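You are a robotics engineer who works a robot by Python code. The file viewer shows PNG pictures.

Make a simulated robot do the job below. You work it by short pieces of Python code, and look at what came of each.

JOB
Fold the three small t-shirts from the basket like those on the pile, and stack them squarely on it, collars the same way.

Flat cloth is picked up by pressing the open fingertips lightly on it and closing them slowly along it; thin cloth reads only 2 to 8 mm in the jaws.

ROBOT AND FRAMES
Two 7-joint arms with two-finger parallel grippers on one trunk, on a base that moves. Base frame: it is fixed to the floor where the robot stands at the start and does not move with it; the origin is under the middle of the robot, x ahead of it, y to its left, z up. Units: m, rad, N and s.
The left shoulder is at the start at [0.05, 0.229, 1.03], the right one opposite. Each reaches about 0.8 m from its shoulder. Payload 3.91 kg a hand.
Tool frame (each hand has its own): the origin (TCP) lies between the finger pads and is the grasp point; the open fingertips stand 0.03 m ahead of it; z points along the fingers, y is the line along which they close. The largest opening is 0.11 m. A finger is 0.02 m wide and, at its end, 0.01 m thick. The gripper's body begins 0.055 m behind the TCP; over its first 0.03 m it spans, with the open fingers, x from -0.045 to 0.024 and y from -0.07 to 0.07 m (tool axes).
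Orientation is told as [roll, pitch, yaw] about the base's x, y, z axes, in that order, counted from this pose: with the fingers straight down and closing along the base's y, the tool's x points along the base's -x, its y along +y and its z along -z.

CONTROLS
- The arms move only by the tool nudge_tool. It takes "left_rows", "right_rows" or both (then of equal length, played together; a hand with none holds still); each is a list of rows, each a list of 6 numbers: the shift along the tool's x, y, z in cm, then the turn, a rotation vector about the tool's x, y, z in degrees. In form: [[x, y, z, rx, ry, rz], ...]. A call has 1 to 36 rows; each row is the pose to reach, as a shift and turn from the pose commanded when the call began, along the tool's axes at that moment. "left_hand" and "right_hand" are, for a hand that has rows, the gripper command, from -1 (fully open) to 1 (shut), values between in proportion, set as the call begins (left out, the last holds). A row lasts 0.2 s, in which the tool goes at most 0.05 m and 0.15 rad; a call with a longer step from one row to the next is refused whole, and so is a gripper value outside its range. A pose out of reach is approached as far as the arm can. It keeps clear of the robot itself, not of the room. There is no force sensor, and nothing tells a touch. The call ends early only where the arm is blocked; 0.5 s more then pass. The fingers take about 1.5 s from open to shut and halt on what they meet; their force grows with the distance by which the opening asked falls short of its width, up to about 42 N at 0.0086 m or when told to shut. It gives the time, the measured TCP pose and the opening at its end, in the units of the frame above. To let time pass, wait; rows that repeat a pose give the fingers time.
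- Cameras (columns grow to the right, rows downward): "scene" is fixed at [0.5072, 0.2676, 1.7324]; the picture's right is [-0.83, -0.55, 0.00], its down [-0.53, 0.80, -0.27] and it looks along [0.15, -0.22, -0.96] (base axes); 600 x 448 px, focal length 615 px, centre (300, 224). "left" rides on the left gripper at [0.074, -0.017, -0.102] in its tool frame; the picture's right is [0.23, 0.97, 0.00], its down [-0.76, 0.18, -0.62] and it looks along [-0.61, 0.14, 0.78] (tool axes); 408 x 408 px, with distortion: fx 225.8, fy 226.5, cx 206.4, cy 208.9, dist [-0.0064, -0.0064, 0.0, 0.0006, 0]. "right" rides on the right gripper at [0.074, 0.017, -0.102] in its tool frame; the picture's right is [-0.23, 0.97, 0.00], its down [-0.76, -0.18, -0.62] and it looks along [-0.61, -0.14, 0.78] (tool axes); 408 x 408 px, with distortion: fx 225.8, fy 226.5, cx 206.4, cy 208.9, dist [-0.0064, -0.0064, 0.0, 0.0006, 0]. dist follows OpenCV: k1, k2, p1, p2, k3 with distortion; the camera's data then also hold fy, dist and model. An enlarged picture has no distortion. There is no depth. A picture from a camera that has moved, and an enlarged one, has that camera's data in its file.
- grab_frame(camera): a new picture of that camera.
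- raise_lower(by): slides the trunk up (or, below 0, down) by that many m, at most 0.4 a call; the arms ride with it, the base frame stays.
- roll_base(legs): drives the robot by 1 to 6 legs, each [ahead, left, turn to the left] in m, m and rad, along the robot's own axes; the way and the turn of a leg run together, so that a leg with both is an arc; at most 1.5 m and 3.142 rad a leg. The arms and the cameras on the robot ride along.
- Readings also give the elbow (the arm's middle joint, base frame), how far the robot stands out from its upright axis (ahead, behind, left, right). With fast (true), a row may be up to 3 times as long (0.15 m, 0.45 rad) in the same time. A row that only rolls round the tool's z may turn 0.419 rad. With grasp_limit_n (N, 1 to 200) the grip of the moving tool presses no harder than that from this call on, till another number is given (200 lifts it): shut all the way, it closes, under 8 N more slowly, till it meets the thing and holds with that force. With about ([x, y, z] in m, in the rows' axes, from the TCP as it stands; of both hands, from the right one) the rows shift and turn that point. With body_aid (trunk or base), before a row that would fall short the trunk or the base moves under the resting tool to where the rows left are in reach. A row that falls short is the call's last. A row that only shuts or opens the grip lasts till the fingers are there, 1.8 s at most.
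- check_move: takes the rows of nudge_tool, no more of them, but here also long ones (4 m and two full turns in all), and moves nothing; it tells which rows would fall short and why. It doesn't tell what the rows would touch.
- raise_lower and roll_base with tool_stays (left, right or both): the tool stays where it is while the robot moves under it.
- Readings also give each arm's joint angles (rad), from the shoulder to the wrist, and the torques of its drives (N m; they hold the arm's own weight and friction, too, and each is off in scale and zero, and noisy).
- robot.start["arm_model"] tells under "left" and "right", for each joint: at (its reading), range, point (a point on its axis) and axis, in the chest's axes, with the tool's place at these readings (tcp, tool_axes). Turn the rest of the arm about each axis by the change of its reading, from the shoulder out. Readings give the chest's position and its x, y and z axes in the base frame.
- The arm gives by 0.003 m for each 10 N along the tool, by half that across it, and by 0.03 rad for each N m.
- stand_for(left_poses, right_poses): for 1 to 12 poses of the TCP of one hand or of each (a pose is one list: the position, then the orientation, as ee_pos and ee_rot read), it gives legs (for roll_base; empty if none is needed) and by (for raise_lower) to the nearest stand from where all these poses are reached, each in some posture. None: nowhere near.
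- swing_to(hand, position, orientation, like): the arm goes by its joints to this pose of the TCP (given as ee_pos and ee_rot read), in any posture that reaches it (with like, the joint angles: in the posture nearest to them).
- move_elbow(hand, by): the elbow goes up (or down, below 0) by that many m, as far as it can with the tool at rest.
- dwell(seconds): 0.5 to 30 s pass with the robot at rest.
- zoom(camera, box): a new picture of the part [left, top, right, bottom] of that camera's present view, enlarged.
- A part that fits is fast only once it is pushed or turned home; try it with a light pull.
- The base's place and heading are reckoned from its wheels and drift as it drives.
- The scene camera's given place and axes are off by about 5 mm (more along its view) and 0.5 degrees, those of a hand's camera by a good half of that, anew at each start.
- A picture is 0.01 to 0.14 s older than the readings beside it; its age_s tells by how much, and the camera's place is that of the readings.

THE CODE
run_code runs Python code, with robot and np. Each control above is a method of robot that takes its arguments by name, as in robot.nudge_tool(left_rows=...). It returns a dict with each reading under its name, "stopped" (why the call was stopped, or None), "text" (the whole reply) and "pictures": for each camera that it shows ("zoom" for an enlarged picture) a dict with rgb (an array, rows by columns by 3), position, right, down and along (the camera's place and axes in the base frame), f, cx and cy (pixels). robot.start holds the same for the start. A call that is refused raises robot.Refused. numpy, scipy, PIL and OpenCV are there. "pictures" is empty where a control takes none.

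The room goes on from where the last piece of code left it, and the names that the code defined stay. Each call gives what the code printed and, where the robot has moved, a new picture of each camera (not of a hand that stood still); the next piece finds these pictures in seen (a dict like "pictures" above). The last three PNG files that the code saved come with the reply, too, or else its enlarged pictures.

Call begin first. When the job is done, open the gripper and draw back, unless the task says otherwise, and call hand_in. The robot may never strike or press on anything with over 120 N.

Request:
begin()

```text
The code runs in /workdir/runs/start0.
time_s: 0.0
left_ee_pos: [0.3399, 0.3028, 1.0261]
left_ee_rot: [0.0, 0.0, 0.001]
left_grip_width: 0.11
left_joint angles: [1.941, 1.203, -1.337, 2.046, -1.157, 2.011, -2.189]
left_joint torques: [7.36, -3.32, 3.63, -1.18, -0.01, 0.03, -0.09]
left_elbow: [0.1707, 0.5117, 1.0784]
right_ee_pos: [0.4128, -0.0578, 1.0516]
right_ee_rot: [0.0, 0.002, 0.0]
right_grip_width: 0.1099
right_joint angles: [1.819, 0.347, -1.196, 1.6, -1.299, 2.011, -1.782]
right_joint torques: [12.35, 0.35, 5.55, -0.47, -0.11, -0.04, 0.02]
right_elbow: [0.3356, -0.3181, 1.1079]
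trunk travel left (down, up): [-0.25, 0.253]
robot x, y, heading: [0.0007, 0.0011, -0.001]
stands out: [0.457, 0.295, 0.577, 0.384]
chest position: [-0.0003, -0.0006, 1.03]
chest axes: [[1.0, 0.0, 0.0], [0.0, 1.0, 0.0], [0.0, 0.0, 1.0]]
at 0 s; pictures: scene, right, left
```

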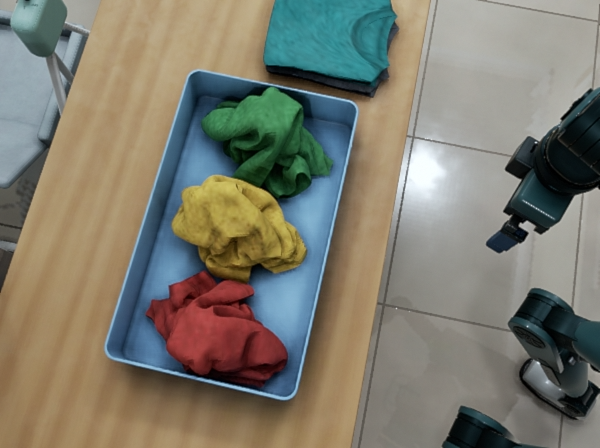

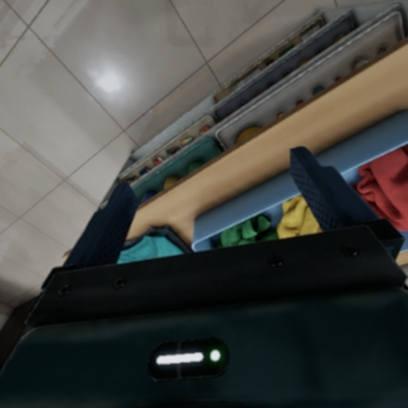

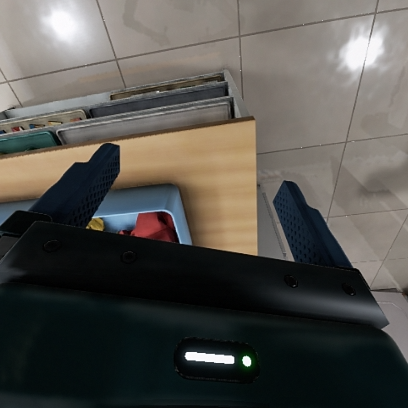

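```python
import json
for k,v in robot.start.items():
    if k=='pictures':
        for c,p in v.items():
            print(c,{a:(b if a!='rgb' else b.shape) for a,b in p.items()})
    else: print(k,v)
print([m for m in dir(robot) if not m.startswith('_')])
```

```text
stopped None
text time_s: 0.0
left_ee_pos: [0.3399, 0.3028, 1.0261]
left_ee_rot: [0.0, 0.0, 0.001]
left_grip_width: 0.11
left_joint angles: [1.941, 1.203, -1.337, 2.046, -1.157, 2.011, -2.189]
left_joint torques: [7.36, -3.32, 3.63, -1.18, -0.01, 0.03, -0.09]
left_elbow: [0.1707, 0.5117, 1.0784]
right_ee_pos: [0.4128, -0.0578, 1.0516]
right_ee_rot: [0.0, 0.002, 0.0]
right_grip_width: 0.1099
right_joint angles: [1.819, 0.347, -1.196, 1.6, -1.299, 2.011, -1.782]
right_joint torques: [12.35, 0.35, 5.55, -0.47, -0.11, -0.04, 0.02]
right_elbow: [0.3356, -0.3181, 1.1079]
trunk travel left (down, up): [-0.25, 0.253]
robot x, y, heading: [0.0007, 0.0011, -0.001]
stands out: [0.457, 0.295, 0.577, 0.384]
chest position: [-0.0003, -0.0006, 1.03]
chest axes: [[1.0, 0.0, 0.0], [0.0, 1.0, 0.0], [0.0, 0.0, 1.0]]
time_s 0.0
left_ee_pos [0.3399, 0.3028, 1.0261]
left_ee_rot [0.0, 0.0, 0.001]
left_grip_width 0.11
left_joint angles [1.941, 1.203, -1.337, 2.046, -1.157, 2.011, -2.189]
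left_joint torques [7.36, -3.32, 3.63, -1.18, -0.01, 0.03, -0.09]
left_elbow [0.1707, 0.5117, 1.0784]
right_ee_pos [0.4128, -0.0578, 1.0516]
right_ee_rot [0.0, 0.002, 0.0]
right_grip_width 0.1099
right_joint angles [1.819, 0.347, -1.196, 1.6, -1.299, 2.011, -1.782]
right_joint torques [12.35, 0.35, 5.55, -0.47, -0.11, -0.04, 0.02]
right_elbow [0.3356, -0.3181, 1.1079]
trunk travel left (down, up) [-0.25, 0.253]
robot x, y, heading [0.0007, 0.0011, -0.001]
stands out [0.457, 0.295, 0.577, 0.384]
chest position [-0.0003, -0.0006, 1.03]
chest axes [[1.0, 0.0, 0.0], [0.0, 1.0, 0.0], [0.0, 0.0, 1.0]]
scene {'position': array([0.5072, 0.2676, 1.7324]), 'right': array([-0.8333, -0.5528,  0.    ]), 'down': array([-0.5323,  0.8025, -0.2695]), 'along': array([ 0.149 , -0.2246, -0.963 ]), 'f': 615.4, 'cx': 300.0, 'cy': 224.0, 'age_s': 0.071, 'rgb': (448, 600, 3)}
right {'position': array([ 0.3383, -0.0408,  1.1548]), 'right': array([ 2.285e-01,  9.735e-01, -7.000e-04]), 'down': array([ 0.7604, -0.178 ,  0.6246]), 'along': array([ 0.608 , -0.1433, -0.781 ]), 'f': 225.8, 'cx': 206.4, 'cy': 208.9, 'fy': 226.5, 'dist': array([-0.0064, -0.0064,  0.    ,  0.0006,  0.    ]), 'model': 'radial', 'age_s': 0.068, 'rgb': (408, 408, 3)}
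left {'position': array([0.2648, 0.2867, 1.1288]), 'right': array([-0.2267,  0.974 , -0.0016]), 'down': array([0.7627, 0.1785, 0.6216]), 'along': array([ 0.6057,  0.1396, -0.7833]), 'f': 225.8, 'cx': 206.4, 'cy': 208.9, 'fy': 226.5, 'dist': array([-0.0064, -0.0064,  0.    ,  0.0006,  0.    ]), 'model': 'radial', 'age_s': 0.093, 'rgb': (408, 408, 3)}
arm_model {'left': {'at': [1.94046, 1.20218, -1.33622, 2.04483, -1.15628, 2.00992, -2.18882], 'range': [[-1.15192, 2.96706], [-0.40143, 2.56563], [-2.56563, 2.56563], [0.03491, 2.51327], [-2.86234, 2.86234], [-2.00713, 2.00713], [-3.00197, 3.00197]], 'point': [[0.05, 0.1646, 0.0], [0.05, 0.229, 0.0], [0.0813, 0.3158, 0.0121], [0.1694, 0.5112, 0.0513], [0.2327, 0.4537, 0.0994], [0.3397, 0.3033, 0.1861], [0.3397, 0.3033, 0.1311]], 'axis': [[0.0, -1.0, 0.0], [-0.3614, 0.0, 0.9324], [-0.336, -0.9328, -0.1302], [0.5537, -0.0838, -0.8285], [-0.5246, 0.7376, -0.4251], [0.8149, 0.5795, -0.0001], [0.0001, 0.0, 1.0]], 'slides': [False, False, False, False, False, False, False], 'tcp': [0.3397, 0.3033, -0.0039], 'tool_axes': [[-1.0, -0.0002, 0.0001], [-0.0002, 1.0, 0.0], [-0.0001, 0.0, -1.0]]}, 'right': {'at': [1.81793, 0.34784, -1.19625, 1.60099, -1.29905, 2.00992, -1.78285], 'range': [[-1.15192, 2.96706], [-0.40143, 2.56563], [-2.56563, 2.56563], [0.03491, 2.51327], [-2.86234, 2.86234], [-2.00713, 2.00713], [-3.00197, 3.00197]], 'point': [[0.05, -0.1646, 0.0], [0.05, -0.229, 0.0], [0.1348, -0.2607, 0.0214], [0.3369, -0.3172, 0.0799], [0.3736, -0.2385, 0.1256], [0.4125, -0.058, 0.2124], [0.4125, -0.058, 0.1574]], 'axis': [[0.0, -1.0, 0.0], [0.2446, 0.0, -0.9696], [0.9115, -0.3409, 0.23], [-0.3486, -0.3439, 0.8719], [0.1906, 0.8848, 0.4252], [-0.9776, 0.2105, 0.0001], [0.0, 0.0001, -1.0]], 'slides': [False, False, False, False, False, False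, False], 'tcp': [0.4124, -0.058, 0.0224], 'tool_axes': [[-1.0, 0.0001, 0.0], [0.0001, 1.0, 0.0001], [0.0, 0.0001, -1.0]]}}
['Refused', 'start']
at 0 s; pictures: none, as the robot has not moved
```

```python
from PIL import Image
import cv2
def save(a,name): Image.fromarray(np.asarray(a).astype(np.uint8)).save(name)
r=robot.zoom(camera='scene',box=[240,0,420,135])
print({a:(b if a!='rgb' else b.shape) for a,b in r['pictures']['zoom'].items()})
r=robot.zoom(camera='scene',box=[80,50,400,420])
print({a:(b if a!='rgb' else b.shape) for a,b in r['pictures']['zoom'].items()})
```

```text
{'position': array([0.5072, 0.2676, 1.7324]), 'right': array([-0.8333, -0.5528,  0.    ]), 'down': array([-0.5323,  0.8025, -0.2695]), 'along': array([ 0.149 , -0.2246, -0.963 ]), 'f': 2042.3, 'cx': 200.4, 'cy': 743.3, 'age_s': 0.071, 'rgb': (448, 600, 3)}
{'position': array([0.5072, 0.2676, 1.7324]), 'right': array([-0.8333, -0.5528,  0.    ]), 'down': array([-0.5323,  0.8025, -0.2695]), 'along': array([ 0.149 , -0.2246, -0.963 ]), 'f': 745.2, 'cx': 363.2, 'cy': 210.7, 'age_s': 0.071, 'rgb': (448, 600, 3)}
at 0 s; pictures: 002_zoom.png, 003_zoom.png
```

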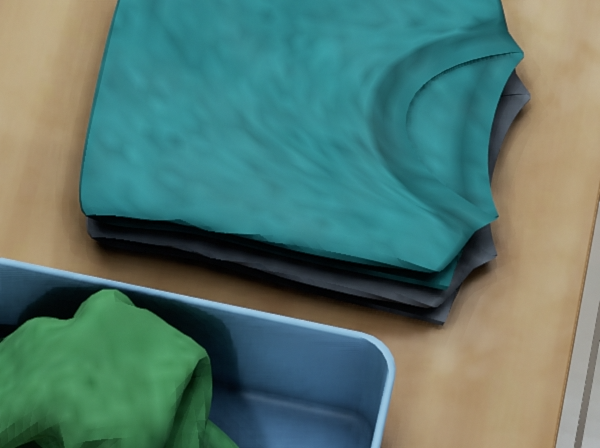

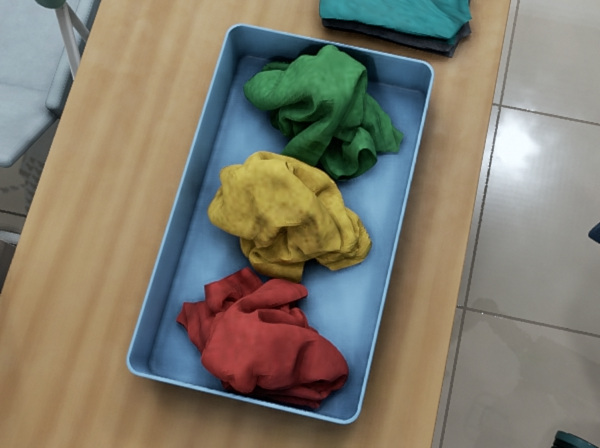

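```python
lib = r'''
import numpy as np, cv2
from PIL import Image, ImageDraw
from scipy.spatial.transform import Rotation as Rot
def save(a,name): Image.fromarray(np.asarray(a).astype(np.uint8)).save(name)
def Kd(p):
    K=np.array([[p['f'],0,p['cx']],[0,p.get('fy',p['f']),p['cy']],[0,0,1.]])
    d=np.array(p['dist'],float) if 'dist' in p and p['dist'] is not None else np.zeros(5)
    return K,d
def camR(p):
    M=np.array([p['right'],p['down'],p['along']],float).T
    u,s,vt=np.linalg.svd(M); return u@vt
def ray(p,uv):
    K,d=Kd(p)
    n=cv2.undistortPoints(np.array(uv,float).reshape(1,1,2),K,d).ravel()
    v=camR(p)@np.array([n[0],n[1],1.]); return np.array(p['position'],float),v/np.linalg.norm(v)
def onz(p,uv,z):
    o,v=ray(p,uv); return o+v*(z-o[2])/v[2]
def proj(p,X):
    X=np.atleast_2d(np.array(X,float)); K,d=Kd(p)
    c=(X-np.array(p['position']))@camR(p)
    x=c[:,0]/c[:,2]; y=c[:,1]/c[:,2]; r2=x*x+y*y
    k=1+d[0]*r2+d[1]*r2*r2+d[4]*r2**3
    xd=x*k+2*d[2]*x*y+d[3]*(r2+2*x*x); yd=y*k+d[2]*(r2+2*y*y)+2*d[3]*x*y
    out=np.stack([K[0,0]*xd+K[0,2],K[1,1]*yd+K[1,2]],1)
    out[(c[:,2]<=0.01)|(r2>4)]=-1e4
    return out
def tri(*obs):
    A=np.zeros((3,3));b=np.zeros(3);rs=[]
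    for p,uv in obs:
        o,v=ray(p,uv); M=np.eye(3)-np.outer(v,v); A+=M;b+=M@o; rs.append((o,M))
    X=np.linalg.solve(A,b); return X,[round(float(np.linalg.norm(M@(X-o))),4) for o,M in rs]
'''
open('lib.py','w').write(lib); exec(lib)
np.set_printoptions(precision=4,suppress=True)
P=robot.start['pictures']
print(tri((P['scene'],(296,399)),(P['left'],(177,186))))
print(tri((P['scene'],(358,102)),(P['right'],(195,217))))
for z in (0.72,0.75,0.8):
    print(z,[onz(P['scene'],uv,z) for uv in [(435,0),(355,448),(90,0),(0,295)]], onz(P['left'],(255,117),z),onz(P['left'],(0,157),z), onz(P['right'],(407,42),z))
save(cv2.resize(P['right']['rgb'][::-1,::-1],None,fx=2,fy=2,interpolation=cv2.INTER_CUBIC),'a.png')
save(cv2.resize(P['left']['rgb'][::-1,::-1],None,fx=2,fy=2,interpolation=cv2.INTER_CUBIC),'b.png')
```

```text
(array([0.5101, 0.2794, 0.7567]), [0.005, 0.005])
(array([ 0.6861, -0.1722,  0.7539]), [0.0274, 0.0274])
0.72 [array([ 0.6944, -0.4792,  0.72  ]), array([0.3934, 0.2849, 0.72  ]), array([ 1.2413, -0.1164,  0.72  ]), array([1.0101, 0.4076, 0.72  ])] [0.3622 0.3959 0.72  ] [ 0.5467 -0.0681  0.72  ] [0.4228 0.2623 0.72  ]
0.75 [array([ 0.6889, -0.457 ,  0.75  ]), array([0.3968, 0.2844, 0.75  ]), array([ 1.2195, -0.105 ,  0.75  ]), array([0.9952, 0.4035, 0.75  ])] [0.3551 0.3879 0.75  ] [ 0.526 -0.042  0.75 ] [0.417  0.2414 0.75  ]
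0.8 [array([ 0.6796, -0.4201,  0.8   ]), array([0.4024, 0.2835, 0.8   ]), array([ 1.1833, -0.0861,  0.8   ]), array([0.9704, 0.3965, 0.8   ])] [0.3432 0.3746 0.8   ] [0.4916 0.0014 0.8   ] [0.4072 0.2066 0.8   ]
at 0 s; pictures: a.png, b.png
```

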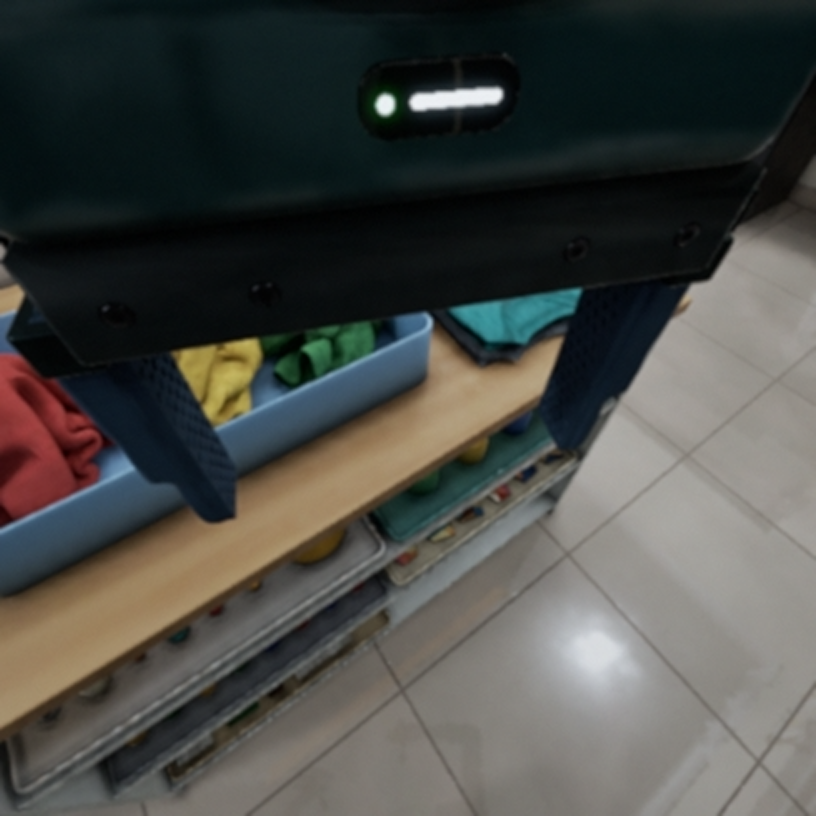

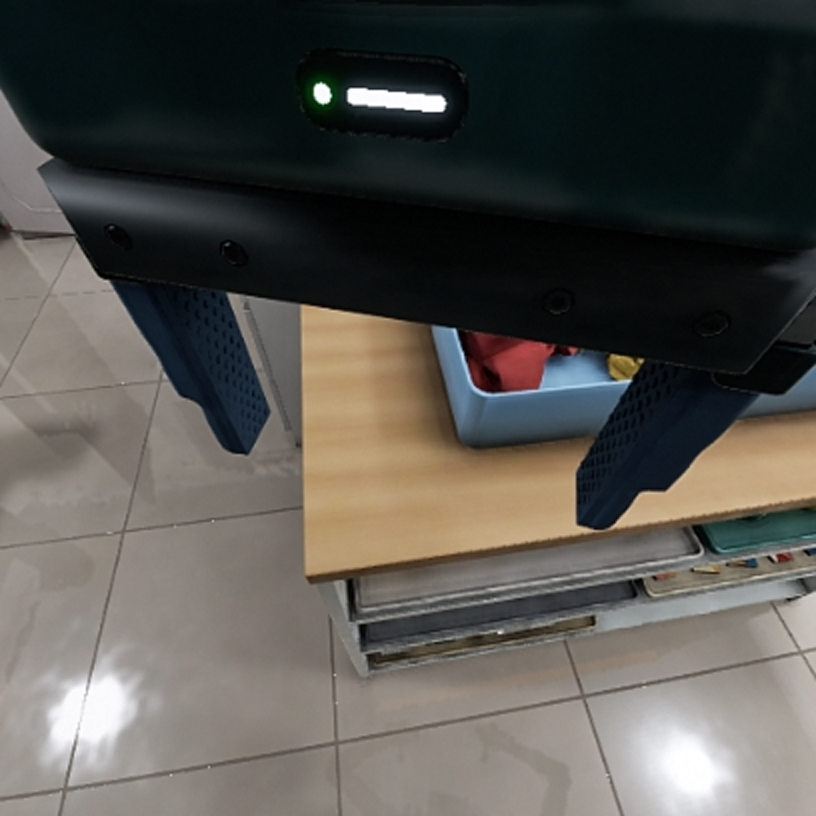

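```python
lib2 = r'''
R0=np.diag([-1.,1.,-1.])
def rpy2R(rpy): return Rot.from_euler('xyz',rpy).as_matrix()@R0
def R2rpy(R): return Rot.from_matrix(R@R0.T).as_euler('xyz')
class S: last=None; cmd={}; log=[]
def upd(r,reset=False):
    S.last=r
    for h in ('left','right'):
        if h+'_ee_pos' in r:
            m=(np.array(r[h+'_ee_pos'],float),rpy2R(r[h+'_ee_rot']))
            if reset or h not in S.cmd: S.cmd[h]=m
    return r
def meas(h): return np.array(S.last[h+'_ee_pos'],float),rpy2R(S.last[h+'_ee_rot'])
def st():
    r=S.last
    print('t',r['time_s'],'stopped',r['stopped'],'base',r['robot x, y, heading'],'chest',r['chest position'])
    for h in ('left','right'):
        print(' ',h,r[h+'_ee_pos'],np.round(np.degrees(r[h+'_ee_rot']),1),'w',r[h+'_grip_width'],'err mm',np.round(1000*(meas(h)[0]-S.cmd[h][0]),1),'elb',r[h+'_elbow'],'q',r[h+'_joint angles'])
def interp(a,b,t):
    rv=Rot.from_matrix(a[1].T@b[1]).as_rotvec()
    return a[0]+(b[0]-a[0])*t, a[1]@Rot.from_rotvec(rv*t).as_matrix()
def nsteps(a,b,v,w):
    return max(1,int(np.ceil(max(np.linalg.norm(b[0]-a[0])/v,np.linalg.norm(Rot.from_matrix(a[1].T@b[1]).as_rotvec())/w)-1e-9)))
def torows(c,poses):
    return [list(map(float,np.r_[100*c[1].T@(p-c[0]),np.degrees(Rot.from_matrix(c[1].T@R).as_rotvec())])) for p,R in poses]
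def play(poses,lh=None,rh=None,**kw):
    # poses: dict hand -> list of (p,R), equal lengths
    n=len(next(iter(poses.values()))); i=0
    while i<n:
        a=dict(kw)
        for h in poses: a[h+'_rows']=torows(S.cmd[h],poses[h][i:i+36])
        if lh is not None and 'left' in poses: a['left_hand']=lh
        if rh is not None and 'right' in poses: a['right_hand']=rh
        r=robot.nudge_tool(**a); upd(r)
        for h in poses: S.cmd[h]=poses[h][i:i+36][-1]
        bad=r['stopped'] is not None
        for h in poses:
            if np.linalg.norm(meas(h)[0]-S.cmd[h][0])>0.015: bad=True
        if bad:
            print('!! short/stopped:',r['text'][:900])
            for h in poses: S.cmd[h]=meas(h)
            raise RuntimeError('move fell short')
        i+=36
    return r
def plan(L=None,R=None,v=0.04,w=0.13):
    way={}
    if L is not None: way['left']=L if isinstance(L,list) else [L]
    if R is not None: way['right']=R if isinstance(R,list) else [R]
    cur={h:S.cmd[h] for h in way}; poses={h:[] for h in way}
    for k in range(max(len(x) for x in way.values())):
        tg={}
        for h in way:
            t=way[h][min(k,len(way[h])-1)]
            tg[h]=(cur[h][0] if t[0] is None else np.array(t[0],float), cur[h][1] if t[1] is None else t[1])
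        n=max(nsteps(cur[h],tg[h],v,w) for h in way)
        for h in way:
            poses[h]+=[interp(cur[h],tg[h],(i+1)/n) for i in range(n)]; cur[h]=tg[h]
    return poses
def go(L=None,R=None,v=0.04,w=0.13,lh=None,rh=None,hold=0,**kw):
    poses=plan(L,R,v,w)
    for h in poses: poses[h]+=[poses[h][-1]]*hold
    return play(poses,lh,rh,**kw)
def chk(L=None,R=None):
    a={}
    if L is not None: a['left_rows']=torows(S.cmd['left'],L if isinstance(L,list) else [L])
    if R is not None: a['right_rows']=torows(S.cmd['right'],R if isinstance(R,list) else [R])
    print(robot.check_move(**a)['text'])
def grab(c): return robot.grab_frame(camera=c)['pictures'][c]
def big(p,name,k=2,flip=True):
    im=p['rgb'][::-1,::-1] if flip else p['rgb']
    save(cv2.resize(im,None,fx=k,fy=k,interpolation=cv2.INTER_CUBIC),name)
'''
open('lib2.py','w').write(lib2); exec(lib2)
upd(robot.start,True)
upd(robot.raise_lower(by=0.22),True); st()
L=([0.40,0.25,1.35],rpy2R([0,-0.6,0.3])); R=([0.45,-0.25,1.35],rpy2R([0,-0.6,0.0]))
L=(np.array(L[0]),L[1]);R=(np.array(R[0]),R[1])
chk(L,R)
```

```text
t 3.3 stopped None base [0.0007, 0.0011, -0.001] chest [-0.0006, 0.0003, 1.2477]
  left [0.3408, 0.3039, 1.2459] [0.  0.  0.1] w 0.11 err mm [0. 0. 0.] elb [0.1707, 0.5123, 1.2983] q [1.937, 1.199, -1.326, 2.042, -1.154, 2.016, -2.187]
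  right [0.4122, -0.0588, 1.2715] [0.  0.1 0. ] w 0.1099 err mm [0. 0. 0.] elb [0.3362, -0.3177, 1.3248] q [1.82, 0.346, -1.194, 1.597, -1.297, 2.014, -1.784]
every row is in reach
at 3 s; pictures: scene, right, left
```

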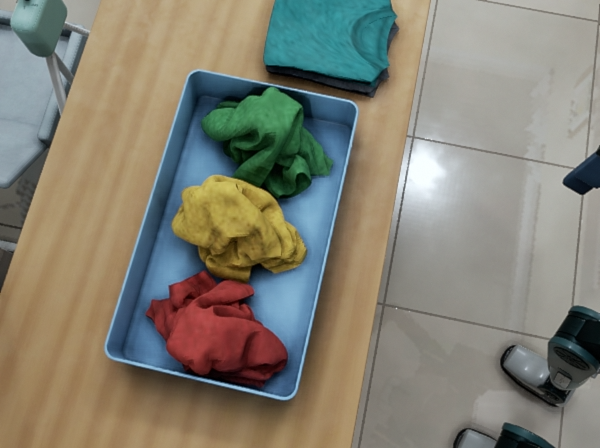

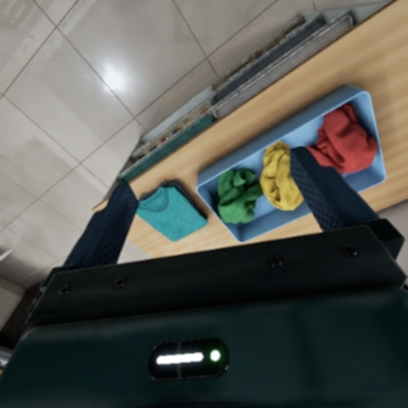

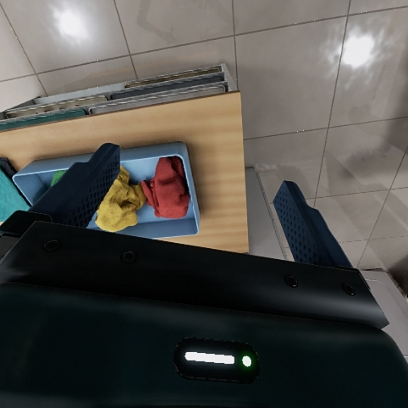

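```python
P1=dict(seen)
L=(np.array([0.45,0.25,1.30]),rpy2R([0,-0.4,0.2])); R=(np.array([0.52,-0.25,1.30]),rpy2R([0,-0.4,0.0]))
go(L,R); st()
P2={c:grab(c) for c in ('left','right')}
big(P2['left'],'a.png');big(P2['right'],'b.png')
```

```text
t 4.9 stopped None base [0.0007, 0.0011, -0.001] chest [0.0003, 0.0002, 1.2502]
  left [0.4484, 0.2481, 1.301] [  0.  -22.9  11.4] w 0.11 err mm [-1.6 -1.9  1. ] elb [0.2291, 0.4613, 1.3455] q [2.049, 0.915, -1.408, 1.855, -1.497, 1.841, -2.011]
  right [0.518, -0.2489, 1.3011] [ -0.2 -22.9   0. ] w 0.1099 err mm [-2.   1.1  1.1] elb [0.2503, -0.441, 1.355] q [2.051, 0.819, -1.513, 1.59, -1.517, 1.688, -2.367]
at 5 s; pictures: scene, right, left, a.png, b.png
```

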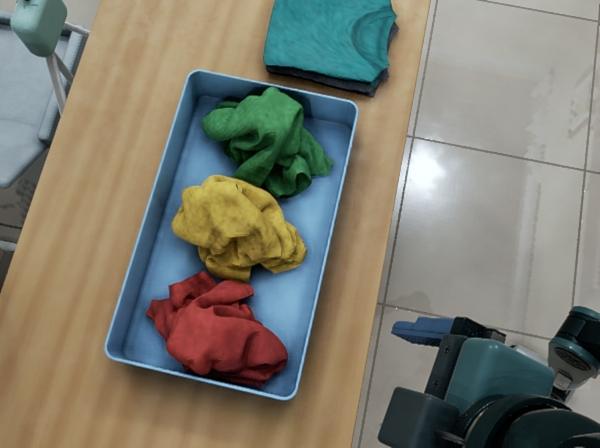

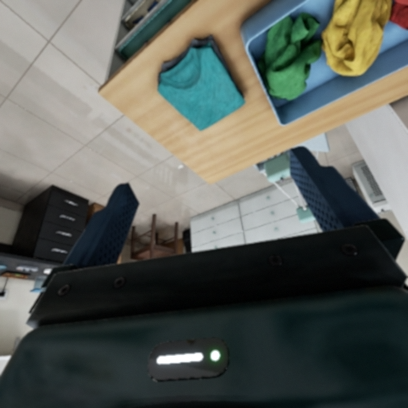

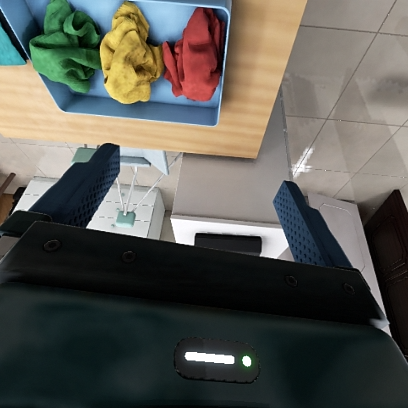

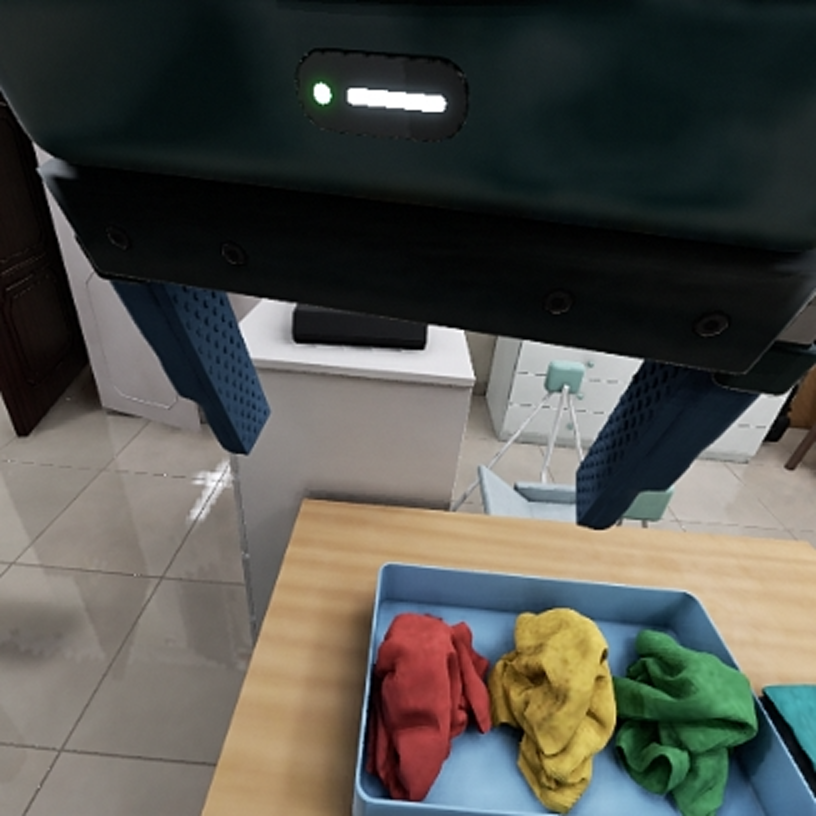

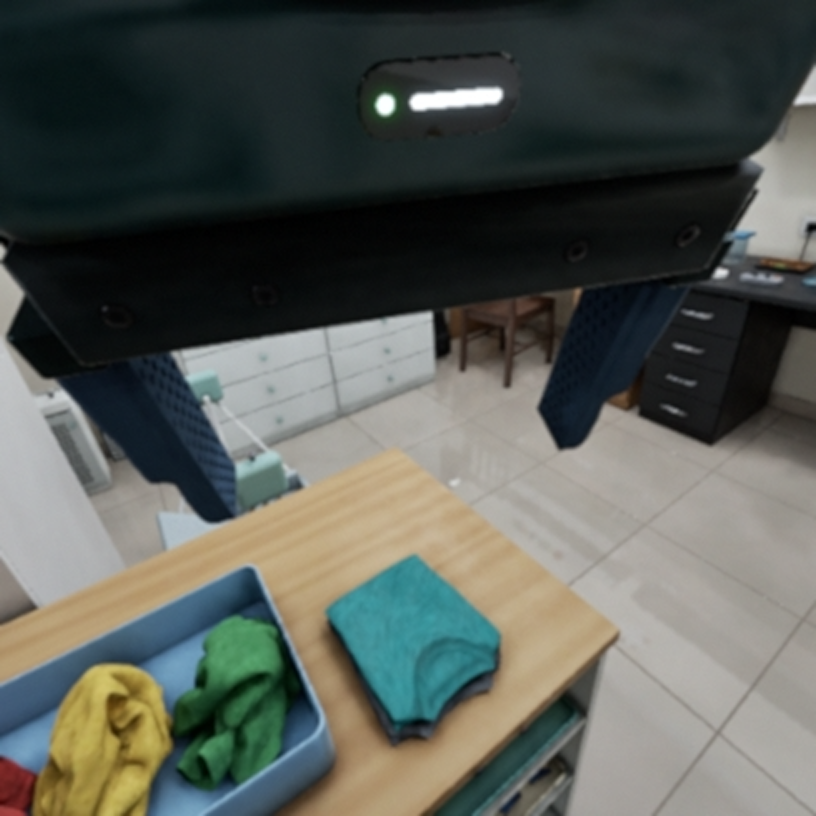

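```python
sc=P['scene']
print('near-left corner',tri((P['left'],(255,117)),(P1['left'],(240,91))))
print('basket NL',tri((sc,(297,400)),(P['left'],(177,186)),(P1['left'],(185,143))))
print('basket FL',tri((sc,(106,358)),(P2['left'],(217,125)),(P1['left'],(199,234))))
print('basket FR',tri((sc,(192,71)),(P2['left'],(61,112)),(P2['right'],(281,124))))
print('basket NR',tri((sc,(357,102)),(P2['right'],(242,27)),(P1['right'],(197,175))))
print('pile FL',tri((sc,(264,64)),(P2['right'],(244,102)),(P1['right'],(207,222))))
def topview(p,z,x0,x1,y0,y1,res=0.002,T=None):
    xs=np.arange(x1,x0,-res); ys=np.arange(y1,y0,-res)
    X,Y=np.meshgrid(xs,ys,indexing='ij'); W=np.stack([X.ravel(),Y.ravel(),np.full(X.size,z)],1)
    if T is not None: W=T(W)
    uv=proj(p,W).astype(np.float32).reshape(*X.shape,2)
    return cv2.remap(p['rgb'],uv[...,0],uv[...,1],cv2.INTER_CUBIC)
for z in (0.68,0.70,0.72):
    print(z,'NL',onz(P1['left'],(240,91),z),'FL',onz(P2['left'],(256,158),z),'NR',onz(P2['right'],(98,91),z),'FR',onz(P2['right'],(209,183),z))
ims=[topview(p,0.70,0.2,1.5,-0.9,0.8,0.003) for p in (sc,P2['left'],P2['right'],P1['right'])]
save(np.vstack([np.hstack(ims[:2]),np.hstack(ims[2:])]),'a.png')
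```

```text
near-left corner (array([0.3688, 0.4019, 0.6955]), [0.001, 0.001])
basket NL (array([0.5093, 0.2816, 0.7626]), [0.007, 0.0037, 0.0055])
basket FL (array([0.7666, 0.3781, 0.8369]), [0.0014, 0.001, 0.0023])
basket FR (array([ 0.9422, -0.0595,  0.8261]), [0.0045, 0.0078, 0.004])
basket NR (array([ 0.6715, -0.1575,  0.8002]), [0.0243, 0.0059, 0.0196])
pile FL (array([ 0.8684, -0.1619,  0.7728]), [0.0012, 0.0021, 0.0028])
0.68 NL [0.372 0.404 0.68 ] FL [0.9696 0.6533 0.68  ] NR [ 0.7765 -0.5965  0.68  ] FR [ 1.3707 -0.3642  0.68  ]
0.7 NL [0.3688 0.4005 0.7   ] FL [0.9515 0.6404 0.7   ] NR [ 0.7659 -0.5858  0.7   ] FR [ 1.3428 -0.3603  0.7   ]
0.72 NL [0.3657 0.3969 0.72  ] FL [0.9334 0.6275 0.72  ] NR [ 0.7553 -0.5751  0.72  ] FR [ 1.3148 -0.3564  0.72  ]
at 5 s; pictures: a.png
```

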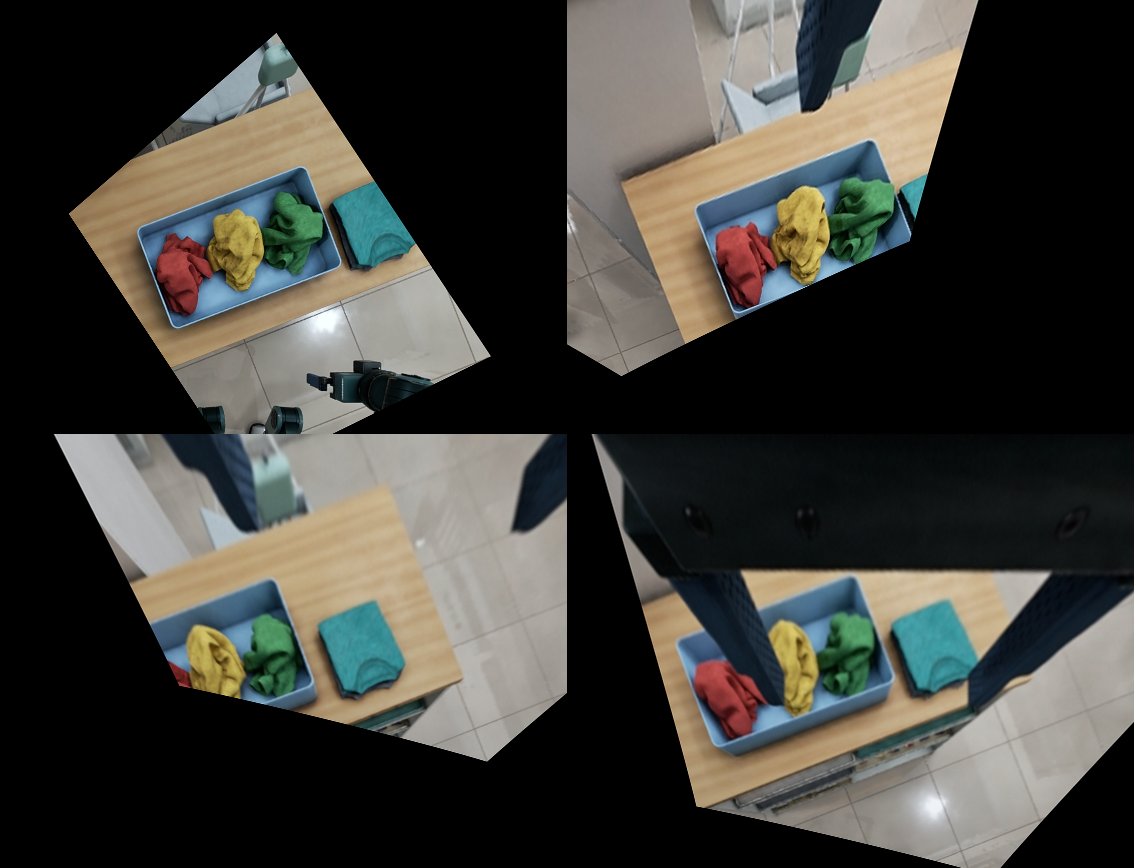

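```python
print('foot',onz(sc,(502,352),0.03),onz(seen['scene'],(502,352),0.03))
Z1=robot.zoom(camera='right',box=[130,10,270,150])['pictures']['zoom']
Z2=robot.zoom(camera='left',box=[0,0,320,180])['pictures']['zoom']
Z3=robot.zoom(camera='scene',box=[240,0,440,150])['pictures']['zoom']
```

```text
foot [ 0.1142 -0.1319  0.03  ] [ 0.1142 -0.1319  0.03  ]
at 5 s; pictures: 011_zoom.png, 012_zoom.png, 013_zoom.png
```

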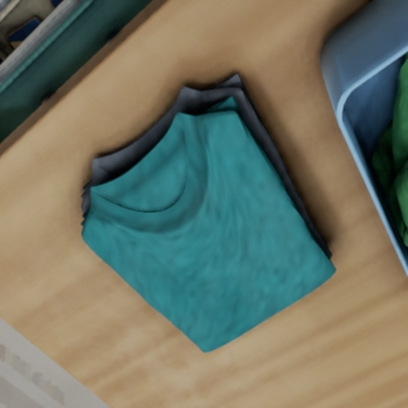

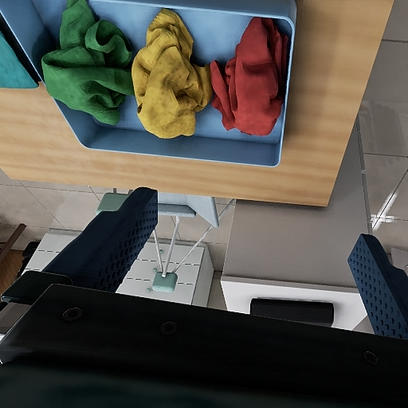

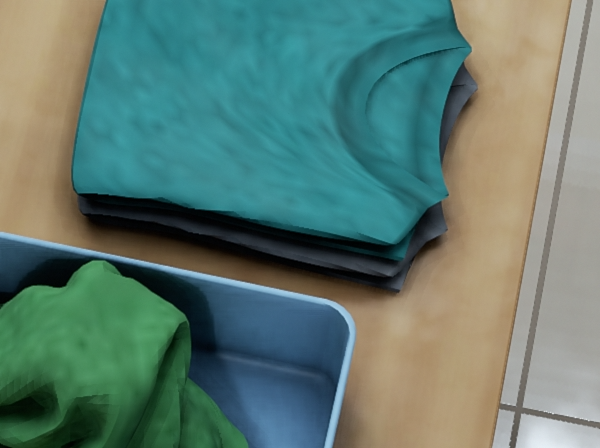

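```python
print('pile FL top',tri((Z1,(335,268)),(Z3,(73,191))))
print('collar L',tri((Z1,(178,113)),(Z3,(449,195))))
print('collar R',tri((Z1,(90,188)),(Z3,(470,49))))
print('shoulder L',tri((Z1,(237,111)),(Z3,(397,245))))
print('bottom L',tri((Z1,(239,74)),(Z3,(399,292))))
print('basket NR rim',tri((Z1,(338,108)),(Z3,(349,310))))
print('basket FL',tri((Z2,(278,167)),(sc,(107,358))))
print('basket FR',tri((Z2,(81,148)),(sc,(192,71))))
for z in (0.73,0.74,0.75,0.76):
    a=onz(sc,(435,0),z);b=onz(sc,(355,448),z);d=(b-a)/np.linalg.norm(b-a);n=np.array([d[1],-d[0],0])
    print(z,np.degrees(np.arctan2(n[1],n[0])),'near edge scene',n@a,'right',n@onz(Z1,(0,156),z),n@onz(Z1,(165,0),z),'left',n@onz(P1['left'],(240,91),z),'far scene',n@onz(sc,(90,0),z),n@onz(sc,(0,295),z),'far left',n@onz(Z2,(328,206),z),n@onz(Z2,(12,179),z))
```

```text
pile FL top (array([ 0.8652, -0.1596,  0.78  ]), [0.0006, 0.0006])
collar L (array([ 0.6821, -0.2748,  0.7876]), [0.0011, 0.0011])
collar R (array([ 0.7221, -0.3661,  0.784 ]), [0.0004, 0.0004])
shoulder L (array([ 0.6895, -0.2283,  0.7933]), [0.0014, 0.0014])
bottom L (array([ 0.6795, -0.2213,  0.7593]), [0.002, 0.002])
basket NR rim (array([ 0.6815, -0.1557,  0.843 ]), [0.002, 0.002])
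basket FL (array([0.7613, 0.3745, 0.8504]), [0.0003, 0.0003])
basket FR (array([ 0.9309, -0.0537,  0.8451]), [0.0025, 0.0025])
0.73 21.502748905380486 near edge scene 0.47144547343568777 right 0.49096023941246125 0.4894379561741181 left 0.48358399932643364 far scene 1.1068571021531508 1.0840814782236001 far left 1.0873711655595117 1.0976719753080444
0.74 21.502748905380486 near edge scene 0.4724285248280743 right 0.4879399747428263 0.486441607973271 left 0.4814633585549266 far scene 1.1015012506253712 1.0789528376288768 far left 1.0765766574419804 1.0867156574238068
0.75 21.502748905380486 near edge scene 0.4734115762204607 right 0.4849197100731912 0.4834452597724237 left 0.47934271778341947 far scene 1.0961453990975913 1.073824197034153 far left 1.065782149324449 1.075759339539569
0.76 21.502748905380486 near edge scene 0.4743946276128472 right 0.4818994454035562 0.48044891157157654 left 0.47722207701191244 far scene 1.0907895475698115 1.0686955564394294 far left 1.0549876412069177 1.0648030216553312
at 5 s; pictures: none, as the robot has not moved
```

```python
TH=np.radians(21.7)
upd(robot.roll_base(legs=[[0,0,TH],[0.18,-0.30,0]]),True); st(); print(S.last['stands out'])
```

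```text
t 9.3 stopped None base [0.2769, -0.2126, 0.389] chest [0.2781, -0.2091, 1.249]
  left [0.5982, 0.1924, 1.3003] [  0.1 -22.8  33.8] w 0.11 err mm [0. 0. 0.] elb [0.3133, 0.3073, 1.3439] q [2.049, 0.915, -1.408, 1.857, -1.497, 1.841, -2.011]
  right [0.8526, -0.2403, 1.302] [ -0.2 -22.9  22.5] w 0.1099 err mm [0. 0. 0.] elb [0.6808, -0.5209, 1.3551] q [2.051, 0.819, -1.513, 1.59, -1.515, 1.688, -2.365]
[0.54, 0.295, 0.529, 0.505]
at 9 s; pictures: scene, right, left
```

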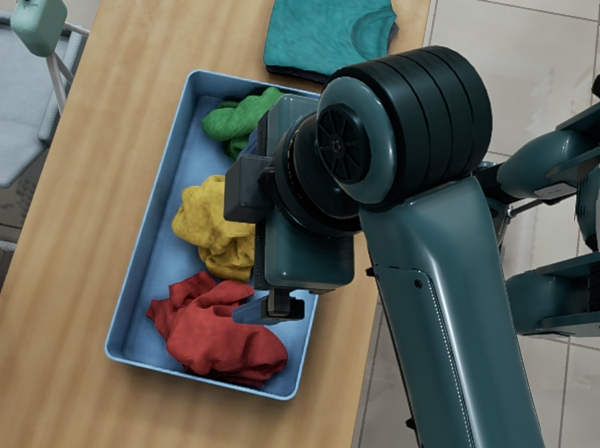

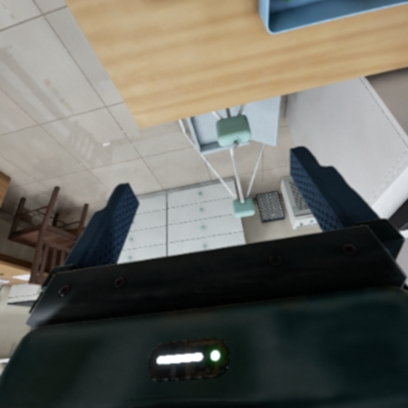

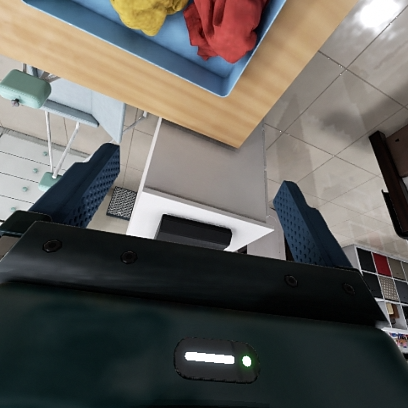

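```python
lib3=r'''
TH=np.radians(21.7)
RZ=Rot.from_euler('z',TH).as_matrix()
def B(p): return np.asarray(p,float)@RZ.T      # table frame -> base
def T(p): return np.asarray(p,float)@RZ        # base -> table frame
def ori(yaw=0,pitch=0,roll=0):
    # degrees, table frame: first yaw about own axis (down), then roll about u, pitch about v (negative = fingers point ahead)
    return RZ@Rot.from_euler('zxy',[yaw,roll,pitch],degrees=True).as_matrix()@R0
def oriy(yaw=0,pitch=0,roll=0):
    # tilt in own axes first, then yaw
    return RZ@Rot.from_euler('xyz',[roll,pitch,yaw],degrees=True).as_matrix()@R0
def PT(u,v,z,R=None): return (B([u,v,z]),R)
def tv(p,z,u0=0.42,u1=1.12,v0=-0.85,v1=0.28,res=0.001,grid=0.1):
    im=topview(p,z,u0,u1,v0,v1,res,T=B).copy()
    if grid:
        for u in np.arange(np.ceil(u0/grid)*grid,u1,grid):
            r=int(round((u1-u)/res)); cv2.putText(im,'%.2f'%u,(2,r-2),0,0.4,(255,255,255),1)
            for v in np.arange(np.ceil(v0/grid)*grid,v1,grid):
                cv2.drawMarker(im,(int(round((v1-v)/res)),r),(255,255,255),cv2.MARKER_CROSS,7,1)
        for v in np.arange(np.ceil(v0/grid)*grid,v1,grid):
            cv2.putText(im,'%.2f'%v,(int((v1-v)/res)-15,12),0,0.4,(255,255,255),1)
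    return im
def topview(p,z,x0,x1,y0,y1,res=0.002,T=None):
    xs=np.arange(x1,x0,-res); ys=np.arange(y1,y0,-res)
    X,Y=np.meshgrid(xs,ys,indexing='ij'); W=np.stack([X.ravel(),Y.ravel(),np.full(X.size,z)],1)
    if T is not None: W=T(W)
    uv=proj(p,W).astype(np.float32).reshape(*X.shape,2)
    return cv2.remap(p['rgb'],uv[...,0],uv[...,1],cv2.INTER_CUBIC)
def st(q=False):
    r=S.last; b=r['robot x, y, heading']
    print('t',r['time_s'],'stopped',r['stopped'],'base T',T([b[0],b[1],0])[:2],round(np.degrees(b[2]-TH),1),'chest z',r['chest position'][2])
    for h in ('left','right'):
        m=meas(h)
        print(' ',h,T(m[0]),'rpy',np.round(np.degrees(R2rpy(RZ.T@m[1])),1),'w',r[h+'_grip_width'],'err mm',np.round(1000*T(m[0]-S.cmd[h][0]),1),'elb',T(r[h+'_elbow']),r[h+'_joint angles'] if q else '')
def zoom(c,box): return robot.zoom(camera=c,box=[int(round(x)) for x in box])['pictures']['zoom']
'''
open('lib3.py','w').write(lib3); exec(lib3)
SC0=P['scene']
upd(robot.raise_lower(by=-0.13),True); st()
L=PT(0.55,0.0,1.12,ori(0,0)); R=PT(0.56,-0.57,0.97,ori(0,15))
chk(L,R)
go(L,R); st(True)
save(tv(SC0,0.76),'a.png')
```

```text
t 11.4 stopped None base T [ 0.1788 -0.3002] 0.6 chest z 1.1181
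  left [ 0.6285 -0.0432  1.1717] rpy [  0.1 -22.8  12.1] w 0.11 err mm [0. 0. 0.] elb [0.4067 0.1675 1.2162] 
  right [ 0.7028 -0.5385  1.1711] rpy [ -0.  -23.1   0.8] w 0.1099 err mm [0. 0. 0.] elb [ 0.4389 -0.736   1.2216] 
every row is in reach
t 13.3 stopped None base T [ 0.1788 -0.3002] 0.6 chest z 1.1181
  left [0.5497 0.0006 1.1198] rpy [ 0.2  0.  -0. ] w 0.11 err mm [-0.3  0.6 -0.2] elb [0.3637 0.2053 1.1874] [2.018, 1.114, -1.461, 1.937, -1.182, 1.967, -2.243]
  right [ 0.5609 -0.5685  0.9727] rpy [ 0.1 15.1  0.1] w 0.1099 err mm [0.9 1.5 2.7] elb [ 0.4026 -0.786   1.1498] [1.759, 1.072, -1.679, 1.936, -1.26, 1.759, -2.246]
at 13 s; pictures: scene, right, left, a.png
```

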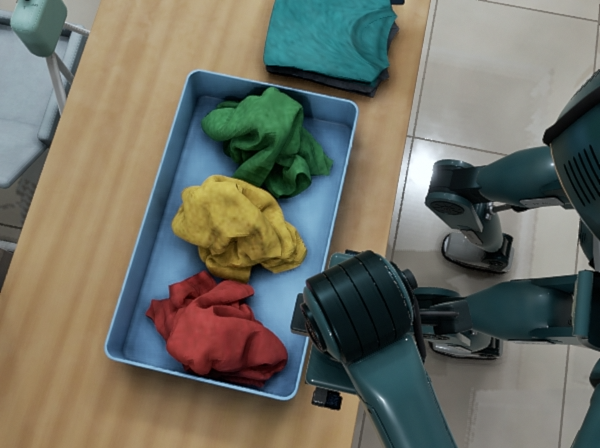

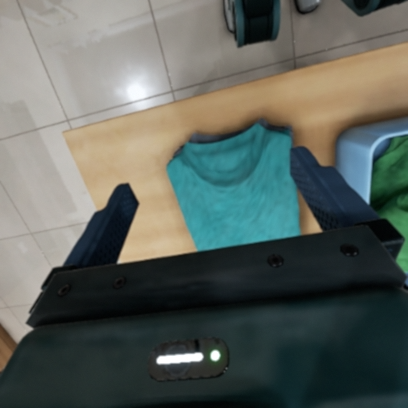

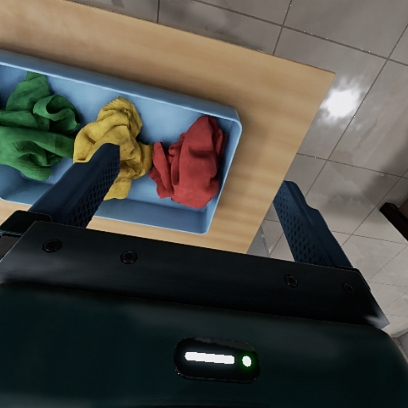

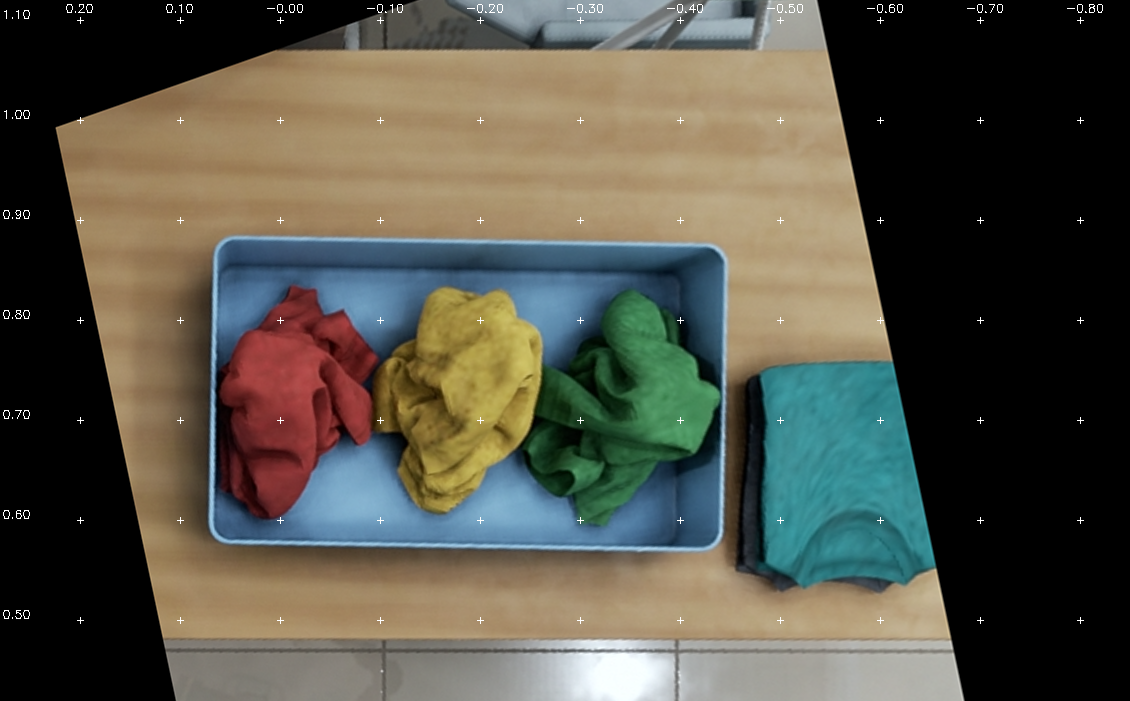

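```python
print('knee front',T(tri((seen['scene'],(430,185)),(seen['right'],(262,44)))[0]),tri((seen['scene'],(430,185)),(seen['right'],(262,44)))[1])
for z in (0.35,0.45,0.55): print(z,T(onz(seen['scene'],(427,190),z)), onz(SC0,(509,325),z))
p=seen['right']
print('NR corner',[T(onz(p,(63,132),z)) for z in (0.75,0.76)],'edge',[T(onz(p,(407,42),z)) for z in (0.75,0.76)])
p=seen['left']
print('NL corner',[T(onz(p,(336,72),z)) for z in (0.75,0.76)],'edge',[T(onz(p,(80,1),z)) for z in (0.75,0.76)])
Za=zoom('right',[150,100,320,270])
go(R=PT(0.50,-0.57,0.86,ori(0,-20)))
Zb=zoom('right',[100,20,330,250])
```

```text
knee front [ 0.392  -0.4323  0.4574] [0.0088, 0.0088]
0.35 [ 0.3724 -0.4612  0.35  ] [ 0.2034 -0.1175  0.35  ]
0.45 [ 0.3867 -0.4234  0.45  ] [ 0.2253 -0.0897  0.45  ]
0.55 [ 0.401  -0.3857  0.55  ] [ 0.2473 -0.0618  0.55  ]
NR corner [array([ 0.494, -0.788,  0.75 ]), array([ 0.4946, -0.7811,  0.76  ])] edge [array([ 0.4903, -0.3164,  0.75  ]), array([ 0.4911, -0.3233,  0.76  ])]
NL corner [array([0.4798, 0.2249, 0.75  ]), array([0.4797, 0.2198, 0.76  ])] edge [array([ 0.4825, -0.2172,  0.75  ]), array([ 0.4823, -0.2129,  0.76  ])]
at 15 s; pictures: scene, right, 020_zoom.png, 022_zoom.png
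```

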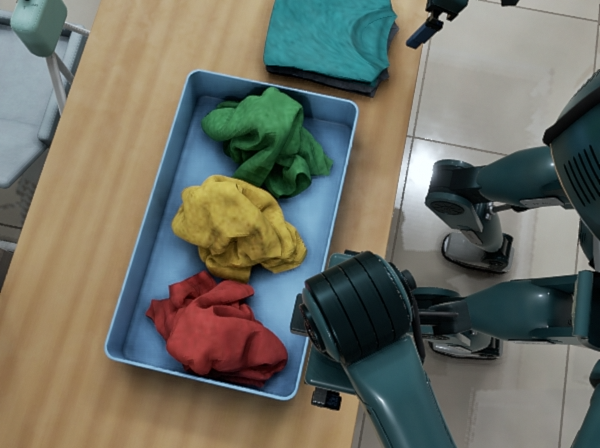

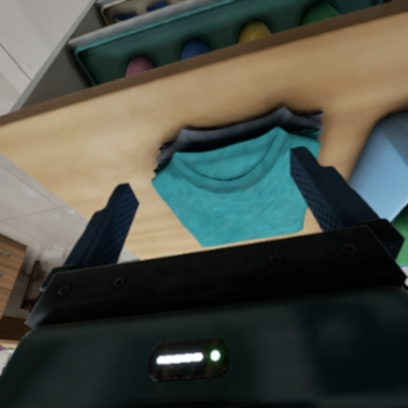

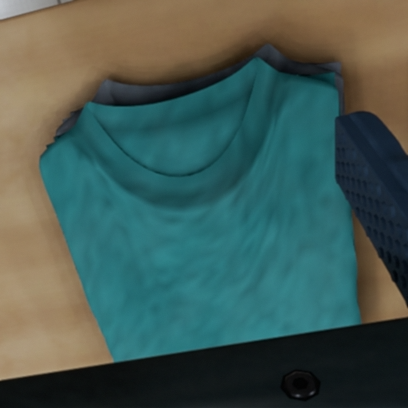

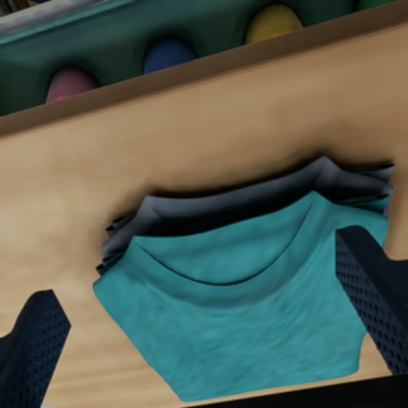

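```python
R=[PT(0.55,-0.65,0.92,ori(0,-20)),PT(0.60,-0.76,0.90,oriy(60,-30)),PT(0.60,-0.75,0.825,oriy(60,-38))]
chk(None,R)
go(R=R); st(True)
Zc=zoom('right',[80,20,320,250])
```

```text
right hand would fall short: row 2, 3 (row 2: joint 7 at its end (1 is at the shoulder); short by 0.081 m and 0.698 rad; another posture of the arm reaches the last pose; with body_aid the robot looks for a place from which the rows are in reach)
!! short/stopped: time_s: 16.5
left_ee_pos: [0.5108, 0.2041, 1.1197]
left_ee_rot: [0.003, 0.0, 0.379]
left_grip_width: 0.11
left_joint angles: [2.018, 1.112, -1.461, 1.936, -1.182, 1.967, -2.243]
left_joint torques: [8.34, -3.66, 4.01, -1.17, -0.01, 0.01, -0.13]
left_elbow: [0.262, 0.3252, 1.1874]
right_ee_pos: [0.7877, -0.426, 0.917]
right_ee_rot: [0.034, -0.378, 0.718]
right_grip_width: 0.1099
right_joint angles: [1.58, 1.649, -1.667, 2.11, -1.634, 1.117, -3.005]
right_joint torques: [4.63, 0.31, 5.95, 1.08, -0.21, -0.3, 0.05]
right_elbow: [0.5256, -0.6909, 1.1143]
right hand out of reach, approached as far as the arm can: row 7 (row 7: joint 7 at its end (1 is at the shoulder); short by 0.012 m and 0.105 rad)
right joints allow a turn about the tool's z of: [5.934, 0.0]
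trunk travel left (down, up): [-0.339, 0.164]
robot x, y, heading: [0.2771, -0.2128, 0.389]
stands out: [0.426, 0.295, 0.563, 0.599]
c
Traceback (most recent call last):
  File "code12", line 4, in <module>
    go(R=R); st(True)
    ~~^^^^^
RuntimeError: move fell short
at 16 s; pictures: scene, right
```

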